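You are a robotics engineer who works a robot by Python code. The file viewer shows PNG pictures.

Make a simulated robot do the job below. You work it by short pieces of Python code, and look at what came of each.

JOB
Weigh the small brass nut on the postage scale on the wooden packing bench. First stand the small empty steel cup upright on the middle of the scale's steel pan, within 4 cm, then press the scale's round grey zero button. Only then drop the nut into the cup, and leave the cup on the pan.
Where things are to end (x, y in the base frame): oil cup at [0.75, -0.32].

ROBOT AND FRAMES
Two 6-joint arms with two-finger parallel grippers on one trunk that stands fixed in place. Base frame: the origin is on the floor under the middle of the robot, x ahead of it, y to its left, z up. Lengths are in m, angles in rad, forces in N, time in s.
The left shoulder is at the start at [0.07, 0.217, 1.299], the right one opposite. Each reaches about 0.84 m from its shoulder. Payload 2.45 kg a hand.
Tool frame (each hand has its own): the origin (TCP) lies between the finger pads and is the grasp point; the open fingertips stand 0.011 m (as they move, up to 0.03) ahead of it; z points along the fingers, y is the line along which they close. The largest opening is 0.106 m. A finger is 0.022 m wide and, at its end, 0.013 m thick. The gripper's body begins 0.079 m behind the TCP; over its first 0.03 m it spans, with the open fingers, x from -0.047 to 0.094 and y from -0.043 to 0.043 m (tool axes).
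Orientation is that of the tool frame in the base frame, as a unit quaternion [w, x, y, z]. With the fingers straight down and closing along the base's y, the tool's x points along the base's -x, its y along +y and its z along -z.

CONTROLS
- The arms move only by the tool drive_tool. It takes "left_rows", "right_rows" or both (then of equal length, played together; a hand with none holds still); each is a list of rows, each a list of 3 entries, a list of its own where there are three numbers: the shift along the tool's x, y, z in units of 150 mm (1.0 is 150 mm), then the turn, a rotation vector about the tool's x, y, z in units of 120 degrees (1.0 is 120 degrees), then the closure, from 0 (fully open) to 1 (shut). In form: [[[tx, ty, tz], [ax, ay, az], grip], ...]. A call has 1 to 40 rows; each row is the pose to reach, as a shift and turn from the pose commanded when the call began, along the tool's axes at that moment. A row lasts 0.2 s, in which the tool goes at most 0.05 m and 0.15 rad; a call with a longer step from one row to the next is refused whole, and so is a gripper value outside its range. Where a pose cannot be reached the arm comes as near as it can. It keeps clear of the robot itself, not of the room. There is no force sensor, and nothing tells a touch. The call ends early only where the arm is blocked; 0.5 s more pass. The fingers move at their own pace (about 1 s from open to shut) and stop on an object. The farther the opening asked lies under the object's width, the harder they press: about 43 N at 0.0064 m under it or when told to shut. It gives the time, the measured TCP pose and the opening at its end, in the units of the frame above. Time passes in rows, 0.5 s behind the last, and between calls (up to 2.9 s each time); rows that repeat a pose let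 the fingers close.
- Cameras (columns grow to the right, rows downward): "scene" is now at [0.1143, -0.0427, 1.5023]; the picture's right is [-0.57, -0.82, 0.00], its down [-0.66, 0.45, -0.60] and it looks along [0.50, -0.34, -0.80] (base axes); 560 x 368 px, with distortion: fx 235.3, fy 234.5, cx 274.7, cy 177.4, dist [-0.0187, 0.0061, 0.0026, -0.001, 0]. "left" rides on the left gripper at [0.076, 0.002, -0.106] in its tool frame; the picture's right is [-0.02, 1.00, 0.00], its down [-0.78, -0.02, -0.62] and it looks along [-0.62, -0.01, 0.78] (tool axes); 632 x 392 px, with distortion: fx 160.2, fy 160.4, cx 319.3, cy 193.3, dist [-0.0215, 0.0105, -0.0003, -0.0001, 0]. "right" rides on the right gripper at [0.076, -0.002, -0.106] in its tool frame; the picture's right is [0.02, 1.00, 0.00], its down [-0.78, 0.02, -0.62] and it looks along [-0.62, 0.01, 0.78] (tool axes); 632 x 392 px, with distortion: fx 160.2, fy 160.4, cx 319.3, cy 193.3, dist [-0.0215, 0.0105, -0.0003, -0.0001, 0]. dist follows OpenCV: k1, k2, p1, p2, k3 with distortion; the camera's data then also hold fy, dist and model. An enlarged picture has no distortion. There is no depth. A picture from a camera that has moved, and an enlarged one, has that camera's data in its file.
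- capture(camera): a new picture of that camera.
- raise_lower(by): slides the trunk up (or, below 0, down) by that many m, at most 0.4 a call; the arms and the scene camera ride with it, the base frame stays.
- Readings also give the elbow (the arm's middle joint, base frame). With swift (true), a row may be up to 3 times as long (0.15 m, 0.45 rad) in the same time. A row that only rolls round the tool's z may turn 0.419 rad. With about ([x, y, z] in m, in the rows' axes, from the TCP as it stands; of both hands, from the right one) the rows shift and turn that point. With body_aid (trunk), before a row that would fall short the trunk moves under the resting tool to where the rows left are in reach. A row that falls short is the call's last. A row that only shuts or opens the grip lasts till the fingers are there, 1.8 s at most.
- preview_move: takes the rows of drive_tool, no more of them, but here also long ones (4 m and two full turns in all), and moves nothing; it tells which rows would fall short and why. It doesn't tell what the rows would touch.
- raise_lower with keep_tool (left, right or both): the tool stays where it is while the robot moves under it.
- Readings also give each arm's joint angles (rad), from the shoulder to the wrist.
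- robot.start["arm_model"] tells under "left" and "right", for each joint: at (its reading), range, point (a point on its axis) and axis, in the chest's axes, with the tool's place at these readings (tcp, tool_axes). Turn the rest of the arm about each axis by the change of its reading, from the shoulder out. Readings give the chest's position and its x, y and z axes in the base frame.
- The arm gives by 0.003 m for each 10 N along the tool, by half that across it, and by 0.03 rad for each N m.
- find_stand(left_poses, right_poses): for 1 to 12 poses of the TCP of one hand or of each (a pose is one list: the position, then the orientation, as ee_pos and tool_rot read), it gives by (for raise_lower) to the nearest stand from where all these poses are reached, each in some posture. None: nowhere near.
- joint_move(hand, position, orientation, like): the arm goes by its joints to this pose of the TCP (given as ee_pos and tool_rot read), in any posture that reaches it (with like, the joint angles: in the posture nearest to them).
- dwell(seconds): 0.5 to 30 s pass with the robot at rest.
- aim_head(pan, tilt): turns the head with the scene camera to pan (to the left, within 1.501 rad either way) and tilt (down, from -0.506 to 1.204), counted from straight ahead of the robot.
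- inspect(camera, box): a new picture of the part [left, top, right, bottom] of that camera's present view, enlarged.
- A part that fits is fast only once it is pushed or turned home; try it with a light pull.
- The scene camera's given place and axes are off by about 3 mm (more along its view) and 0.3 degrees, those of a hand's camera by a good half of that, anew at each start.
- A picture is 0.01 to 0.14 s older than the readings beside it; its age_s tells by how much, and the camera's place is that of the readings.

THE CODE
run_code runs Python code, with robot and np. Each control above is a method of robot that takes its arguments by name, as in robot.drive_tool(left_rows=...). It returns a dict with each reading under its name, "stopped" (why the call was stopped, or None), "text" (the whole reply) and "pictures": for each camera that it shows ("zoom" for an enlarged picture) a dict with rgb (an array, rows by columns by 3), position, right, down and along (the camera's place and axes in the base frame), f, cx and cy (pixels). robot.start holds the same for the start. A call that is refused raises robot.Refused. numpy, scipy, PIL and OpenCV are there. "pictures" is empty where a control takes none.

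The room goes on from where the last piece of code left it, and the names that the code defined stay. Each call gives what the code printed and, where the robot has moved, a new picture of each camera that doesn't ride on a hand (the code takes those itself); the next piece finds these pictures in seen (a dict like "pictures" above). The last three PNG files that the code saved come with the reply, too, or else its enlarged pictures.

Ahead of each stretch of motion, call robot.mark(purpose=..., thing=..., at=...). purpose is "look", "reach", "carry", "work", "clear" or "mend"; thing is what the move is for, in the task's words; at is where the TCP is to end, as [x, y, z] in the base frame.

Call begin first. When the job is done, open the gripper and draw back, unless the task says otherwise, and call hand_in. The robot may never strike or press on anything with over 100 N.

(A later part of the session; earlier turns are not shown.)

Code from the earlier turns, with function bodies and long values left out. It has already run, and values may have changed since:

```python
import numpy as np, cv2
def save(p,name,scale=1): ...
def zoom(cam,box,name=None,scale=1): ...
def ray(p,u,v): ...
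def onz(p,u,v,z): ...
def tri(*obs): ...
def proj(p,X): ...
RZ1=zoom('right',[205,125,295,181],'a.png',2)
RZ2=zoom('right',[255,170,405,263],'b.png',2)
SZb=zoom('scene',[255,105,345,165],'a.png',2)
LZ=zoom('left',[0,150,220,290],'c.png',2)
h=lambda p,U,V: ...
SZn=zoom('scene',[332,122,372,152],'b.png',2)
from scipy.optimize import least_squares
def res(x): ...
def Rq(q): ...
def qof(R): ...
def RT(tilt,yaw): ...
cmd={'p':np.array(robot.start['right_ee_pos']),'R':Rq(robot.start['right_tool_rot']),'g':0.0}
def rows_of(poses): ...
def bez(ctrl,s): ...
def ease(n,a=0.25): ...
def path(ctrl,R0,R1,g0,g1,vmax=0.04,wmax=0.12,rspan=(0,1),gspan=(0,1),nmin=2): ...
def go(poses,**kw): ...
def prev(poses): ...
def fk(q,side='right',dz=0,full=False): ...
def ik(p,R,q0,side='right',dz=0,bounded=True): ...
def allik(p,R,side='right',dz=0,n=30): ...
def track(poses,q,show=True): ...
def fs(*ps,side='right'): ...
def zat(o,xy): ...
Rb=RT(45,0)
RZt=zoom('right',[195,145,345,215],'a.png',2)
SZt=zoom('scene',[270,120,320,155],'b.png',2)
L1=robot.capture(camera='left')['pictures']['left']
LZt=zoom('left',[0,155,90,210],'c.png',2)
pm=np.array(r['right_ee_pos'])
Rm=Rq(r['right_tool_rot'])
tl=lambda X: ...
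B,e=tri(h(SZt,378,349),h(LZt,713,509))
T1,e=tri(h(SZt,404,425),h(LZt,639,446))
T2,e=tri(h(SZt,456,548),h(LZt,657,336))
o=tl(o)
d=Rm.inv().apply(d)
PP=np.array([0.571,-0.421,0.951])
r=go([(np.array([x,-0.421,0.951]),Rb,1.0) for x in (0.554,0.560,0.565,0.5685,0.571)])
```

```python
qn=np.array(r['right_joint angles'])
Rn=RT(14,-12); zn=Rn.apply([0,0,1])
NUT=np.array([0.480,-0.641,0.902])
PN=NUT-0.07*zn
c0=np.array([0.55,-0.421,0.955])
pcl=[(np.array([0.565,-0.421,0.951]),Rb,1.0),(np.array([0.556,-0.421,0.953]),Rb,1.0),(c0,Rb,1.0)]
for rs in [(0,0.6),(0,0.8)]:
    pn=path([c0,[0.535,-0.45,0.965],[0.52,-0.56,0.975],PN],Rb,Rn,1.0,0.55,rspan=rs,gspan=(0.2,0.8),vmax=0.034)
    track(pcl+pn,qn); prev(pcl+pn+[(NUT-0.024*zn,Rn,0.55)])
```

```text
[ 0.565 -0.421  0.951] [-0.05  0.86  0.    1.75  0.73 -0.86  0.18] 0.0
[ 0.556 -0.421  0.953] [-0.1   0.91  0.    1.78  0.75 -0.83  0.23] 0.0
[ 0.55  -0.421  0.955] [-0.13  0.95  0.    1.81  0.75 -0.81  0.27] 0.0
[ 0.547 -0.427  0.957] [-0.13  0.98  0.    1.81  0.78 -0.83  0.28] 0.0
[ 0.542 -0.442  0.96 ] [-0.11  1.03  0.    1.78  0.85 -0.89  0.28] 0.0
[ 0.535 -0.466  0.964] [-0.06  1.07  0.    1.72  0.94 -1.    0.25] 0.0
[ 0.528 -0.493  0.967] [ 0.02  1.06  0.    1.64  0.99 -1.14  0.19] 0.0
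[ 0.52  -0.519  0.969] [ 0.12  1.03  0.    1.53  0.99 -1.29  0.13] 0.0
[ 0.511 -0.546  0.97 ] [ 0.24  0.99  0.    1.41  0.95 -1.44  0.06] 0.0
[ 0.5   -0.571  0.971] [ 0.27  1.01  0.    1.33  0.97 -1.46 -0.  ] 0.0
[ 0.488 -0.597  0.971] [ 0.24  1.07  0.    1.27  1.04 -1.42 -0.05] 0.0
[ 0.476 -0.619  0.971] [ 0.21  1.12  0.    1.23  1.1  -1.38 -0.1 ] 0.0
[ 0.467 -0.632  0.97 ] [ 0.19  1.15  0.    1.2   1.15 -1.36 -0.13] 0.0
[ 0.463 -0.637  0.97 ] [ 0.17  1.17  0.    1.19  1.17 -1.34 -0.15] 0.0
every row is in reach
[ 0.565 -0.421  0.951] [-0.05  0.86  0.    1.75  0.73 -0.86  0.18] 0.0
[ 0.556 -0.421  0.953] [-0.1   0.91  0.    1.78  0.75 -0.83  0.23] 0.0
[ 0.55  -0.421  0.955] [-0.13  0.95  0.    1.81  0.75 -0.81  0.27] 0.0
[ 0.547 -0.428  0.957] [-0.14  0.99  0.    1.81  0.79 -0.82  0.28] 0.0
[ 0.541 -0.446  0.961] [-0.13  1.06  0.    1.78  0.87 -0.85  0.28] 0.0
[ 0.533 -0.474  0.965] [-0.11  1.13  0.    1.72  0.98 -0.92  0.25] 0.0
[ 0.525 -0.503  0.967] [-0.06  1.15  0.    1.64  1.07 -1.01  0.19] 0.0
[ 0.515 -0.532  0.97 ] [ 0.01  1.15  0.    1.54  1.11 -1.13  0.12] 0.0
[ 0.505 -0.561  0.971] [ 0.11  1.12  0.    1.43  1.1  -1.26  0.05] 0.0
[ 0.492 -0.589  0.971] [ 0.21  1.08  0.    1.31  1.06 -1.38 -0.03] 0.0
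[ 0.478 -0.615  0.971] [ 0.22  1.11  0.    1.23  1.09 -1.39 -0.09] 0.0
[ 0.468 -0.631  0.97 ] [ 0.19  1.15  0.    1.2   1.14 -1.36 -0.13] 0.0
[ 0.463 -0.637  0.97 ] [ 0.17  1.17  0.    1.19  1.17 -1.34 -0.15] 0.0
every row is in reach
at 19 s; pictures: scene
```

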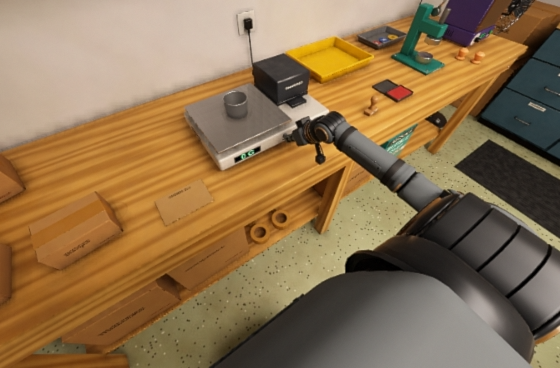

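```python
robot.mark(purpose='clear',thing='round grey zero button',at=[float(x) for x in c0])
r=go(pcl)
robot.mark(purpose='reach',thing='small brass nut',at=[float(x) for x in NUT-0.024*zn])
r=go(pn)
R5=robot.capture(camera='right')['pictures']['right']; save(R5,'a.png',2)
u=proj(R5,[0.481,-0.642,0.905]); print(u)
RZn=zoom('right',[int(u[0])-60,int(u[1])-30,int(u[0])+60,int(u[1])+60],'b.png',2)
SZn2=zoom('scene',[215,80,385,170],'c.png',2)
```

```text
t: 20.3
left_ee_pos: [0.4014, 0.3365, 1.2003]
left_tool_rot: [0.0, 0.0, 1.0, -0.001]
left_grip_width: 0.1061
left_joint angles: [-0.012, 2.37, 0.0, 2.059, 2.304, -1.215, 0.356]
left_elbow: [0.1033, 0.4231, 1.511]
right_ee_pos: [0.5492, -0.4205, 0.955]
right_tool_rot: [0.383, -0.001, 0.924, 0.002]
right_grip_width: 0.0
right_joint angles: [-0.155, 0.979, 0.0, 1.822, 0.761, -0.791, 0.288]
right_elbow: [0.0726, -0.4657, 1.1315]
right joints allow a turn about the tool's z of: [2.618, -3.316]
trunk travel left (down, up): [-0.771, 0.169]
chest position: [0.0023, -0.0003, 1.2988]
chest axes: [[1.0, 0.0001, -0.0022], [-0.0001, 1.0, 0.0003], [0.0022, -0.0003, 1.0]]
head pan, tilt: [-0.6, 0.922]
cmd [ 0.55  -0.421  0.955] err [-0.0008  0.0005  0.    ] rot err [ 0.0029 -0.0005  0.0034]
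t: 23.5
left_ee_pos: [0.4011, 0.3361, 1.2006]
left_tool_rot: [0.0, 0.0, 1.0, 0.0]
left_grip_width: 0.1061
left_joint angles: [-0.01, 2.368, 0.0, 2.061, 2.302, -1.216, 0.358]
left_elbow: [0.1, 0.4217, 1.5109]
right_ee_pos: [0.4627, -0.6388, 0.9704]
right_tool_rot: [0.121, 0.105, 0.987, -0.014]
right_grip_width: 0.0476
right_joint angles: [0.138, 1.192, 0.0, 1.208, 1.199, -1.325, -0.127]
right_elbow: [0.1148, -0.4912, 1.1946]
right joints allow a turn about the tool's z of: [3.142, -2.793]
trunk travel left (down, up): [-0.771, 0.169]
chest position: [0.003, -0.0012, 1.2998]
chest axes: [[1.0, 0.0, -0.0022], [0.0, 1.0, 0.0008], [0.0022, -0.0008, 1.0]]
head pan, tilt: [-0.6, 0.922]
cmd [ 0.4634 -0.6375  0.9699] err [-0.0007 -0.0013  0.0005] rot err [-0.0021  0.0006 -0.0028]
[319.1175 152.6198]
at 23 s; pictures: scene, a.png, b.png, c.png
```

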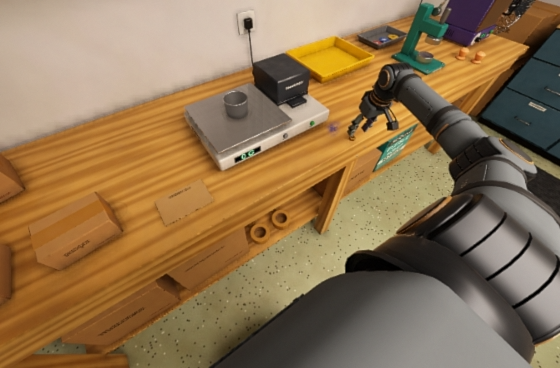

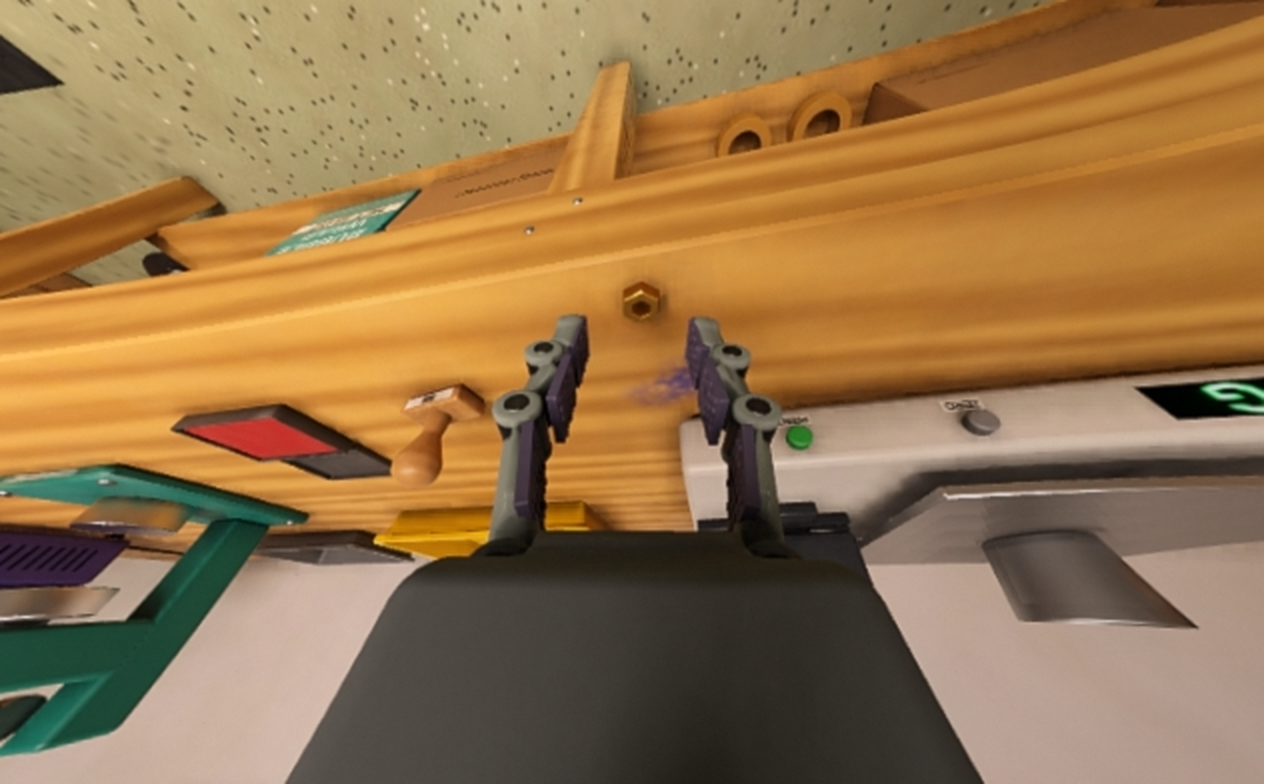

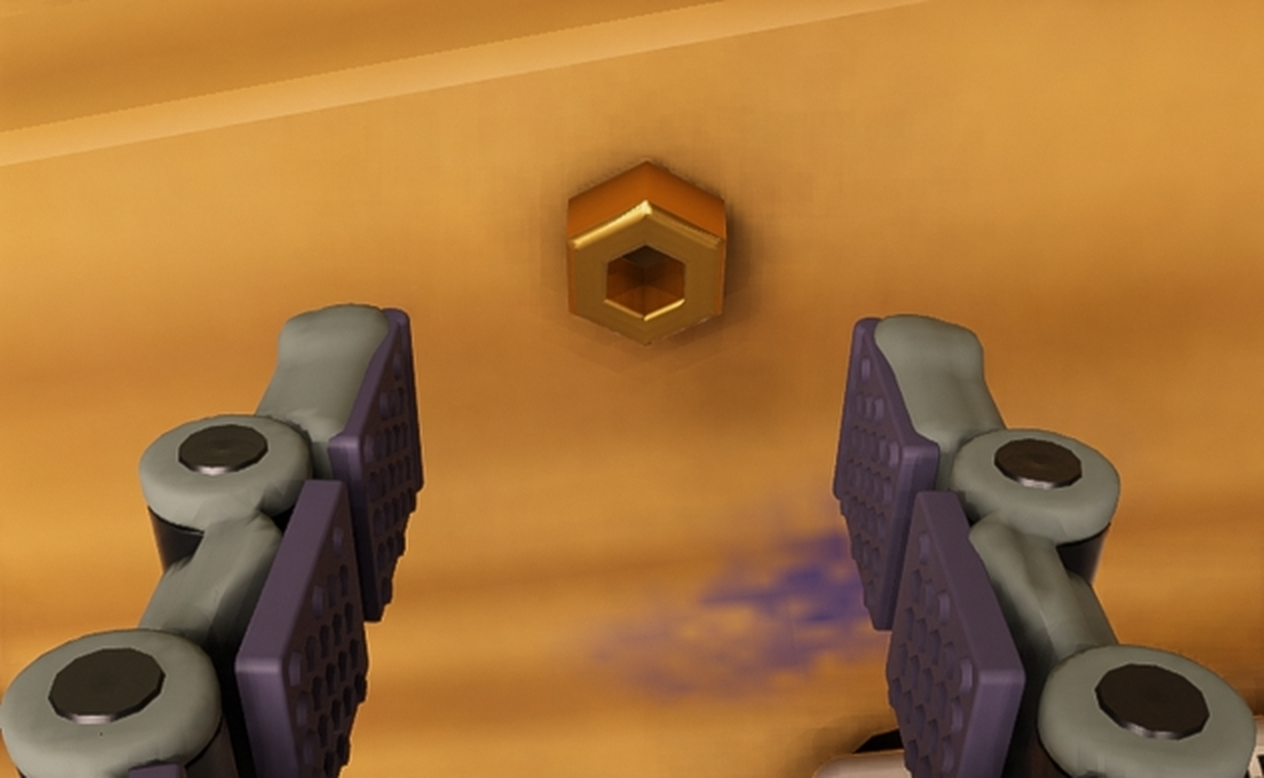

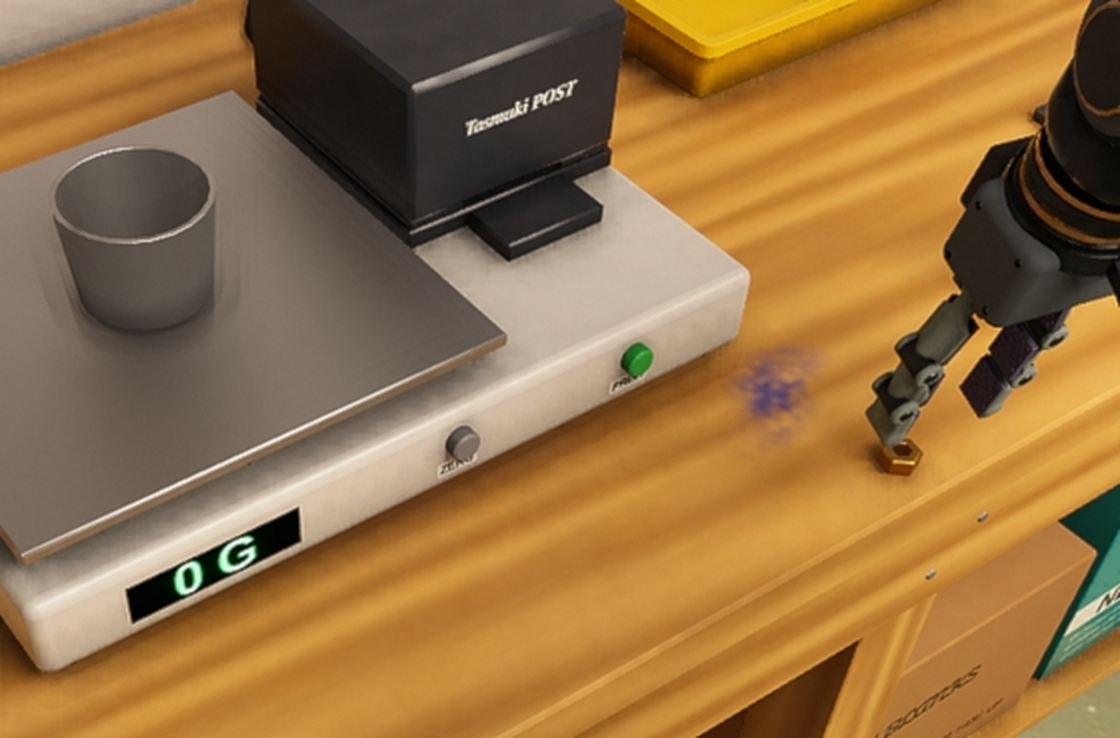

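```python
pm=np.array(r['right_ee_pos']); Rm=Rq(r['right_tool_rot'])
N,e=tri(h(RZn,646,281),h(RZ1,443,311),h(SZn,571,364)); print('top centre',N,e,tl(N))
print(tri(h(RZn,646,281),h(RZ1,443,311)),tri(h(RZn,646,281),h(SZn,571,364)))
print('bottom near corner',tri(h(RZn,647,160),h(RZ1,456,236),h(SZn,601,464)),tri(h(RZn,647,160),h(RZ1,456,236)))
print('top near corner',tri(h(RZn,647,205),h(RZ1,437,255),h(SZn,618,419)))
for z in (0.904,0.907,0.910):
    print(z,onz(*h(RZn,646,281),z),np.linalg.norm(onz(*h(RZn,567,280),z)-onz(*h(RZn,725,280),z)))
print('fingertip mid',proj(RZn,pm+Rm.apply([0.011,0,0.026]))*2)
# cup on the pan
rimp=[h(SZn2,*q) for q in [(52,200),(62,228),(95,243),(135,243),(180,230),(208,205),(216,180),(200,158),(165,147),(125,146),(85,157),(60,178)]]
pts=np.array([onz(*o,1.042)[:2] for o in rimp]); s2=least_squares(lambda x:np.linalg.norm(pts-x[:2],axis=1)-x[2],[0.75,-0.32,0.04]); print('cup on pan',s2.x)
```

```text
top centre [ 0.4806 -0.6405  0.9079] [0.0006, 0.0007, 0.0012] [-0.0023  0.0023  0.0649]
(array([ 0.4805, -0.6402,  0.9093]), [0.0002, 0.0002]) (array([ 0.4802, -0.6401,  0.9081]), [0.0008, 0.0008])
bottom near corner (array([ 0.4691, -0.6384,  0.898 ]), [0.0008, 0.001, 0.0016]) (array([ 0.4689, -0.638 ,  0.9   ]), [0.0003, 0.0003])
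top near corner (array([ 0.4692, -0.6384,  0.9073]), [0.0009, 0.0011, 0.0017])
0.904 [ 0.4845 -0.6409  0.904 ] 0.0213791786440392
0.907 [ 0.4821 -0.6404  0.907 ] 0.020953015614589777
0.91 [ 0.4797 -0.64    0.91  ] 0.020526852585140472
fingertip mid [626.8694 316.5944]
cup on pan [ 0.7513 -0.3211  0.0421]
at 23 s; pictures: none, as the robot has not moved
```

```python
G=np.array([0.4745,-0.6388,0.9303])
robot.mark(purpose='reach',thing='small brass nut',at=[float(x) for x in G])
pg=path([cmd['p'],G],Rn,Rn,0.55,0.62,vmax=0.012)
r=go(pg+[(G,Rn,0.62),(G,Rn,0.9)])
zoom('right',[260,130,380,215],'a.png',2)
zoom('scene',[325,110,385,152],'b.png',2)
```

```text
t: 25.7
left_ee_pos: [0.4009, 0.3364, 1.2005]
left_tool_rot: [0.0, 0.0, 1.0, 0.0]
left_grip_width: 0.1061
left_joint angles: [-0.012, 2.37, 0.0, 2.059, 2.302, -1.216, 0.358]
left_elbow: [0.1, 0.4217, 1.5109]
right_ee_pos: [0.4728, -0.6402, 0.9309]
right_tool_rot: [0.12, 0.105, 0.987, -0.013]
right_grip_width: 0.0209
right_joint angles: [0.253, 1.045, 0.0, 1.082, 1.044, -1.325, -0.215]
right_elbow: [0.1363, -0.4717, 1.1631]
right joints allow a turn about the tool's z of: [3.142, -2.793]
trunk travel left (down, up): [-0.771, 0.169]
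chest position: [0.0027, -0.0008, 1.2998]
chest axes: [[1.0, 0.0, -0.0019], [0.0, 1.0, 0.0005], [0.0019, -0.0005, 1.0]]
head pan, tilt: [-0.6, 0.922]
cmd [ 0.4745 -0.6388  0.9303] err [-0.0017 -0.0014  0.0006] rot err [ 0.      0.0024 -0.0026]
at 26 s; pictures: scene, a.png, b.png
```

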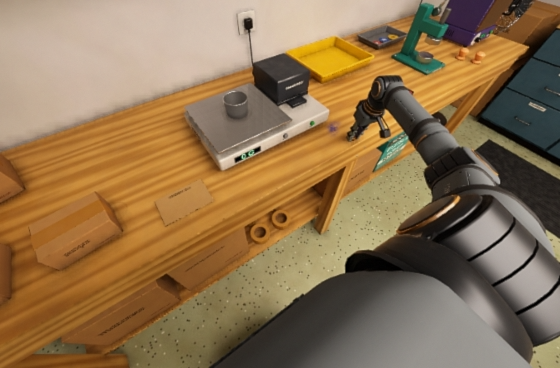

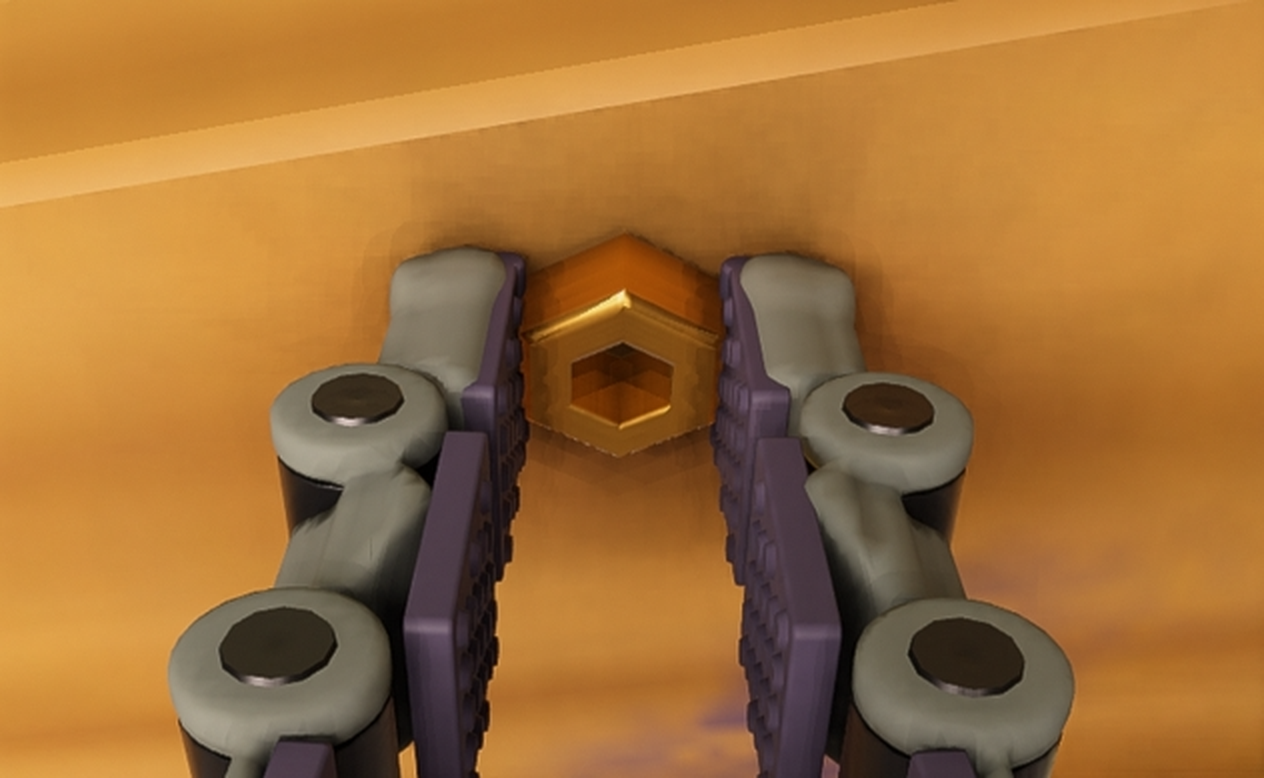

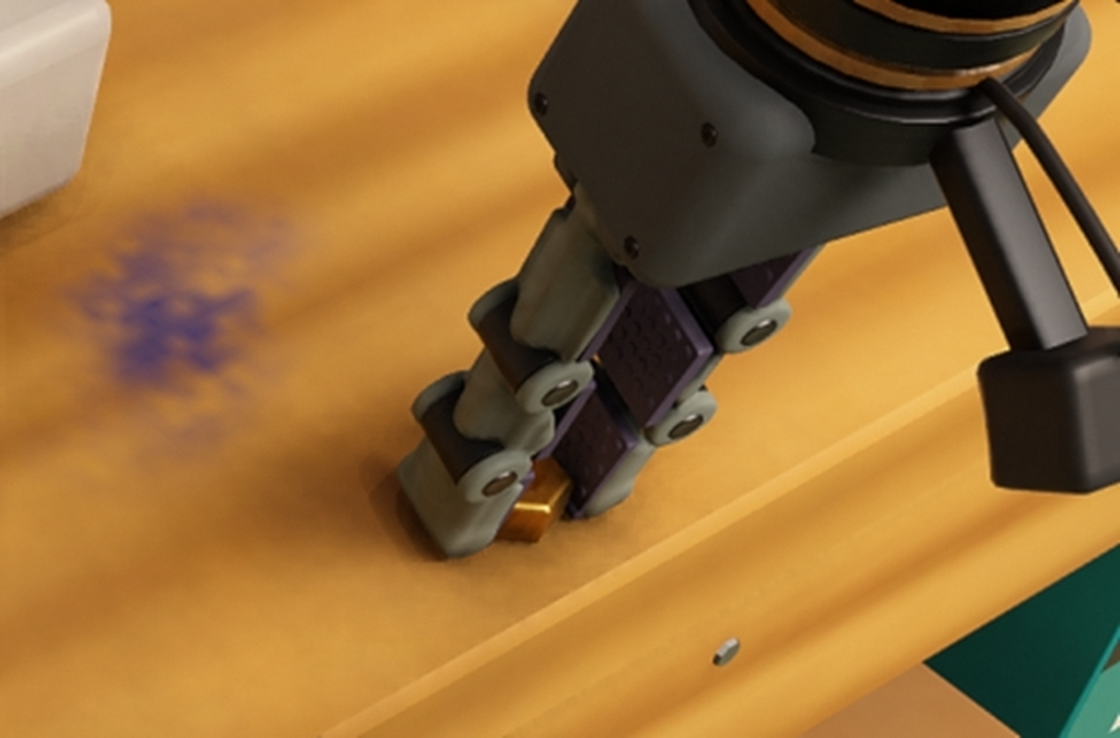

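```python
print('printer corner',tri(h(RZ2,355,655),h(LZ,185,582),h(SZn2,412,86)))
qn=np.array(r['right_joint angles'])
Rd=RT(25,-8); zd=Rd.apply([0,0,1])
D=np.array([0.7535,-0.3205,1.034])-0.027*zd; print(D)
pk=path([G,G+[0,0,0.13],[0.58,-0.47,1.12],D+[-0.03,-0.01,0.13],D+[-0.008,0,0.06],D],Rn,Rd,0.9,0.9,rspan=(0.35,0.9),vmax=0.036)
track(pk,qn); prev(pk)
for p,R,g in pk: print(np.round(p+R.apply([0,0,0.03]),3))
```

```text
printer corner (array([ 0.7306, -0.4773,  1.0563]), [0.0017, 0.0008, 0.002])
[ 0.7422 -0.3189  1.0585]
[ 0.475 -0.639  0.936] [ 0.28  1.04  0.    1.07  1.03 -1.34 -0.22] 0.0
[ 0.475 -0.637  0.949] [ 0.28  1.06  0.    1.1   1.04 -1.36 -0.2 ] 0.0
[ 0.478 -0.633  0.967] [ 0.28  1.08  0.    1.14  1.06 -1.39 -0.17] 0.0
[ 0.485 -0.623  0.99 ] [ 0.31  1.1   0.    1.19  1.06 -1.45 -0.13] 0.0
[ 0.496 -0.606  1.015] [ 0.36  1.08  0.    1.25  1.02 -1.52 -0.08] 0.0
[ 0.511 -0.584  1.039] [ 0.45  1.03  0.    1.29  0.95 -1.62 -0.04] 0.0
[ 0.528 -0.56   1.058] [ 0.55  0.95  0.    1.31  0.85 -1.71 -0.02] 0.0
[ 0.547 -0.535  1.076] [ 0.63  0.87  0.    1.33  0.76 -1.79  0.  ] 0.0
[ 0.566 -0.51   1.091] [ 0.7   0.78  0.    1.35  0.67 -1.83  0.01] 0.0
[ 0.587 -0.484  1.104] [ 0.77  0.69  0.    1.35  0.58 -1.86  0.02] 0.0
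[ 0.608 -0.457  1.115] [ 0.83  0.6   0.    1.33  0.49 -1.87  0.01] 0.0
[ 0.63  -0.431  1.124] [ 0.89  0.51  0.    1.3   0.39 -1.87  0.01] 0.0
[ 0.652 -0.404  1.13 ] [ 0.94  0.42  0.    1.25  0.31 -1.85  0.  ] 0.0
[ 0.676 -0.377  1.132] [ 0.99  0.34  0.    1.19  0.22 -1.8   0.  ] 0.0
[ 0.7   -0.352  1.128] [ 1.04  0.26  0.    1.1   0.16 -1.73  0.01] 0.0
[ 0.721 -0.332  1.114] [ 1.06  0.21  0.    1.01  0.11 -1.64  0.01] 0.0
[ 0.734 -0.322  1.094] [ 1.07  0.18  0.    0.92  0.09 -1.56  0.02] 0.0
[ 0.739 -0.32   1.076] [ 1.07  0.17  0.    0.87  0.08 -1.51  0.02] 0.0
[ 0.741 -0.319  1.064] [ 1.06  0.17  0.    0.85  0.08 -1.48  0.02] 0.0
[ 0.742 -0.319  1.058] [ 1.06  0.17  0.    0.83  0.08 -1.46  0.02] 0.0
every row is in reach
[ 0.482 -0.64   0.907]
[ 0.482 -0.639  0.92 ]
[ 0.485 -0.635  0.938]
[ 0.492 -0.625  0.961]
[ 0.503 -0.608  0.986]
[ 0.518 -0.586  1.009]
[ 0.536 -0.562  1.029]
[ 0.554 -0.537  1.047]
[ 0.574 -0.511  1.062]
[ 0.595 -0.485  1.075]
[ 0.617 -0.459  1.086]
[ 0.64  -0.432  1.095]
[ 0.663 -0.406  1.102]
[ 0.687 -0.379  1.104]
[ 0.712 -0.354  1.101]
[ 0.734 -0.334  1.087]
[ 0.746 -0.324  1.067]
[ 0.752 -0.321  1.049]
[ 0.754 -0.321  1.037]
[ 0.755 -0.321  1.031]
at 26 s; pictures: scene
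```

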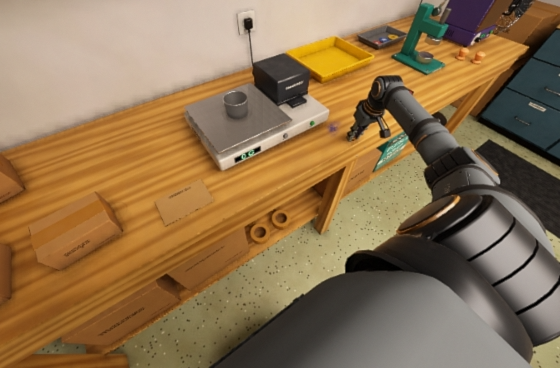

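```python
robot.mark(purpose='carry',thing='small brass nut',at=[float(x) for x in D])
r=go(pk)
zoom('right',[240,110,400,230],'a.png',2)
zoom('scene',[190,60,320,175],'b.png',2)
```

```text
t: 31.0
left_ee_pos: [0.4014, 0.3378, 1.2011]
left_tool_rot: [0.0, 0.0, 1.0, -0.001]
left_grip_width: 0.1061
left_joint angles: [-0.005, 2.363, 0.0, 2.065, 2.297, -1.222, 0.363]
left_elbow: [0.1032, 0.4269, 1.5131]
right_ee_pos: [0.7423, -0.3204, 1.0586]
right_tool_rot: [0.214, 0.07, 0.974, -0.014]
right_grip_width: 0.0209
right_joint angles: [1.033, 0.171, 0.0, 0.883, 0.084, -1.485, 0.028]
right_elbow: [0.3364, -0.269, 1.1763]
right joints allow a turn about the tool's z of: [2.967, -2.967]
trunk travel left (down, up): [-0.771, 0.169]
chest position: [0.0044, 0.0014, 1.2992]
chest axes: [[1.0, 0.0, -0.0033], [0.0, 1.0, -0.0004], [0.0033, 0.0004, 1.0]]
head pan, tilt: [-0.6, 0.922]
cmd [ 0.7422 -0.3189  1.0585] err [ 0.0001 -0.0015  0.0001] rot err [ 0.0032  0.0036 -0.0033]
at 31 s; pictures: scene, a.png, b.png
```

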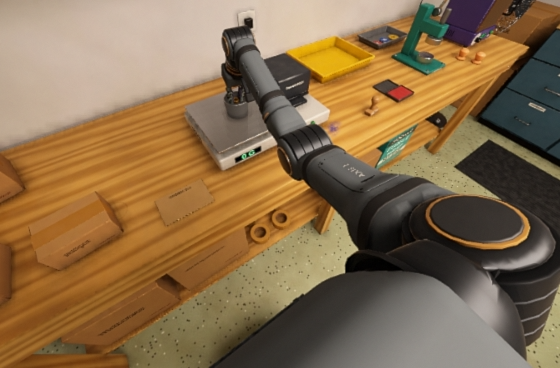

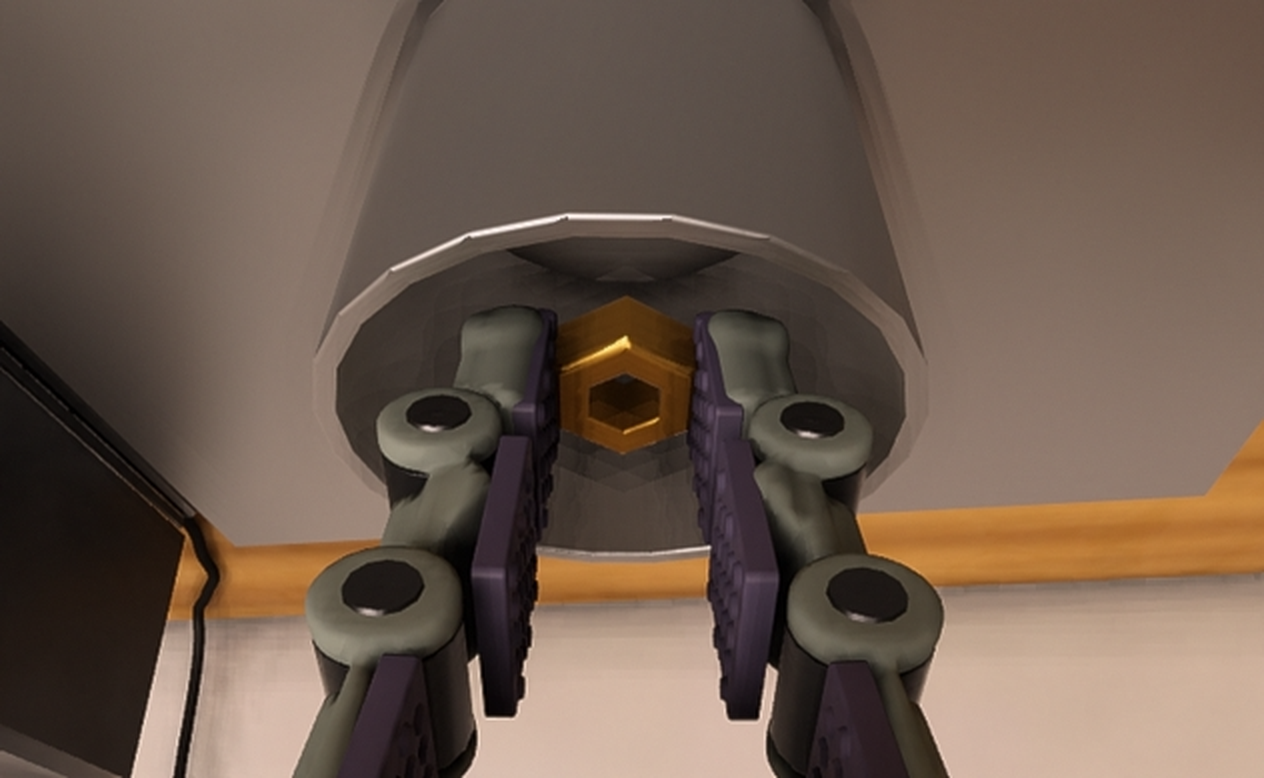

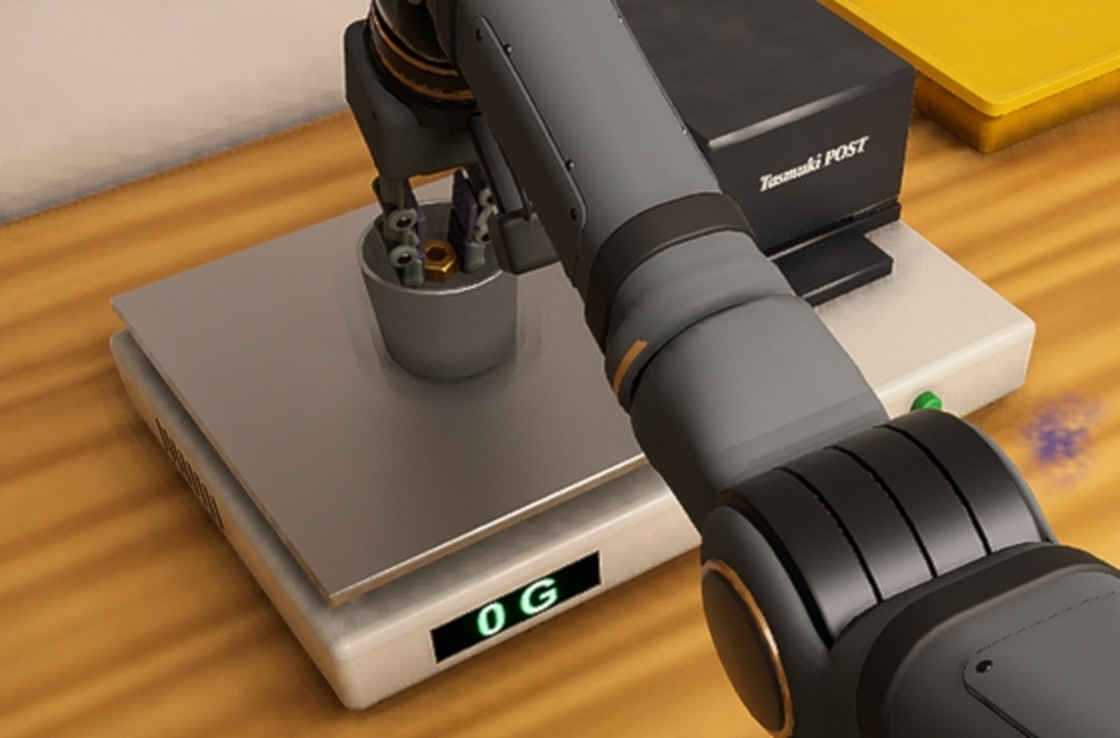

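```python
Re=RT(32,-8); E=np.array([0.675,-0.335,1.175])
pe=[(D,Rd,0.71)]+path([D,D-0.06*zd+[0.01,0,0],E],Rd,Re,0.71,0.0,rspan=(0.3,1),gspan=(0.3,0.95),vmax=0.028)
t=robot.preview_move(right_rows=rows_of(pe))['text']; print(t); assert 'every row' in t
robot.mark(purpose='clear',thing='small brass nut',at=[float(x) for x in E])
r=go(pe)
R6=robot.capture(camera='right')['pictures']['right']
u=proj(R6,[0.751,-0.32,1.02]); RZe=zoom('right',[int(u[0])-65,max(0,int(u[1])-42),int(u[0])+65,int(u[1])+42],'a.png',2)
SZe=zoom('scene',[175,60,345,180],'b.png',2)
```

```text
every row is in reach
t: 33.6
left_ee_pos: [0.4016, 0.3378, 1.201]
left_tool_rot: [0.0, 0.0, 1.0, -0.001]
left_grip_width: 0.1061
left_joint angles: [-0.007, 2.365, 0.0, 2.063, 2.299, -1.22, 0.361]
left_elbow: [0.1, 0.4255, 1.5124]
right_ee_pos: [0.676, -0.3347, 1.1769]
right_tool_rot: [0.272, 0.066, 0.96, -0.018]
right_grip_width: 0.1061
right_joint angles: [0.918, 0.288, 0.0, 1.456, 0.204, -1.822, 0.066]
right_elbow: [0.3151, -0.3017, 1.15]
right joints allow a turn about the tool's z of: [2.793, -2.967]
trunk travel left (down, up): [-0.771, 0.169]
chest position: [0.0042, 0.0014, 1.2992]
chest axes: [[1.0, 0.0, -0.0032], [0.0, 1.0, -0.0004], [0.0032, 0.0004, 1.0]]
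head pan, tilt: [-0.6, 0.922]
cmd [ 0.675 -0.335  1.175] err [0.001  0.0003 0.0019] rot err [0.0022 0.0062 0.0027]
at 34 s; pictures: scene, a.png, b.png
```

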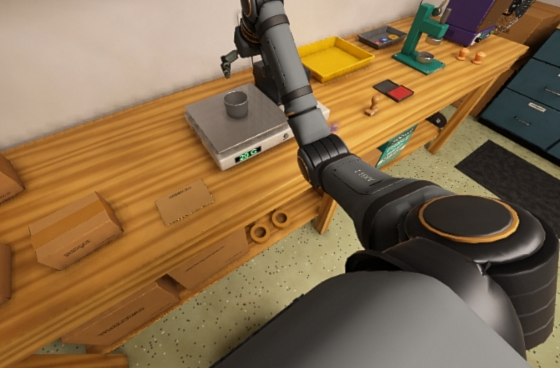

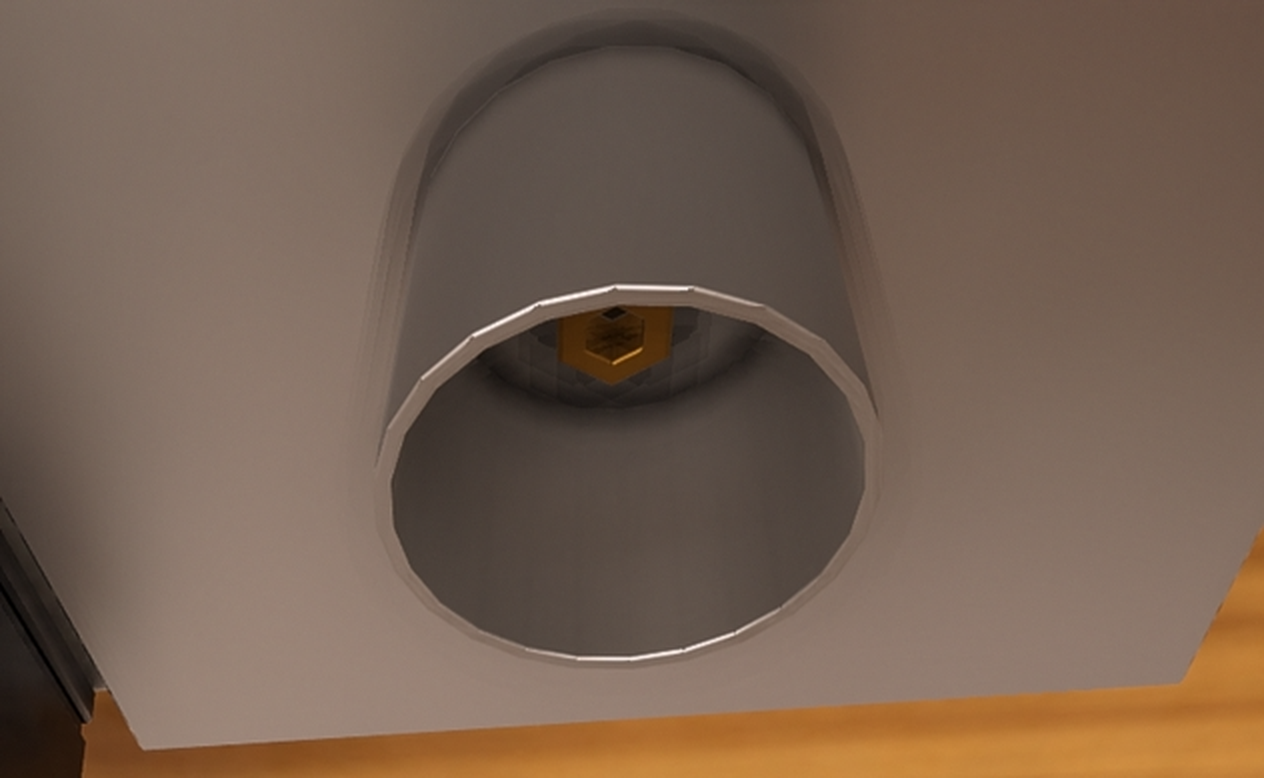

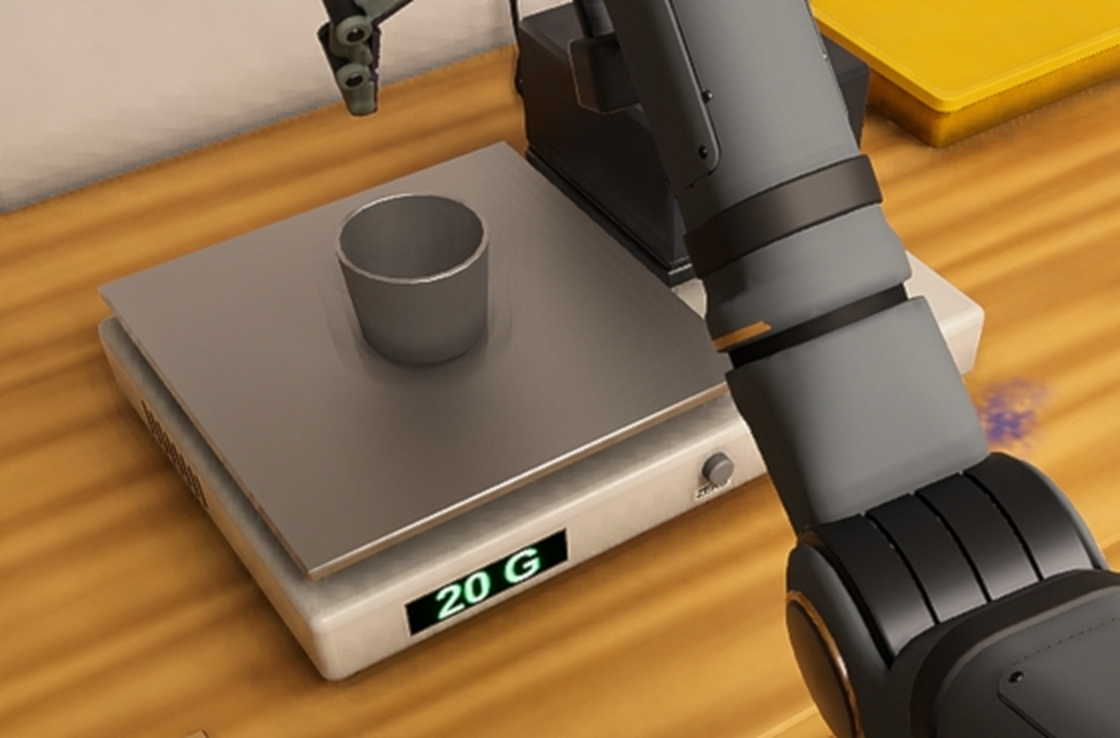

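```python
rf=[h(RZe,*q) for q in [(615,285),(692,286),(765,305),(825,342),(866,388),(884,440),(880,495),(850,550),(790,612),(690,660),(625,668),(530,656),(440,610),(390,545),(375,470),(388,425),(420,378),(472,334),(538,302)]]
pts=np.array([onz(*o,1.042)[:2] for o in rf]); s2=least_squares(lambda x:np.linalg.norm(pts-x[:2],axis=1)-x[2],[0.75,-0.32,0.04]); print('cup',s2.x,'off target',np.linalg.norm(s2.x[:2]-[0.75,-0.32]))
print('pan corners',onz(*h(SZe,311,572),0.983),onz(*h(SZe,99,290),0.983),onz(*h(SZe,505,142),0.983))
```

```text
cup [ 0.7518 -0.3221  0.0418] off target 0.002770885860940642
pan corners [ 0.6122 -0.1791  0.983 ] [ 0.8891 -0.1772  0.983 ] [ 0.8903 -0.4578  0.983 ]
at 34 s; pictures: none, as the robot has not moved
```

Request:
hand_in()

```text
Handed in.
```

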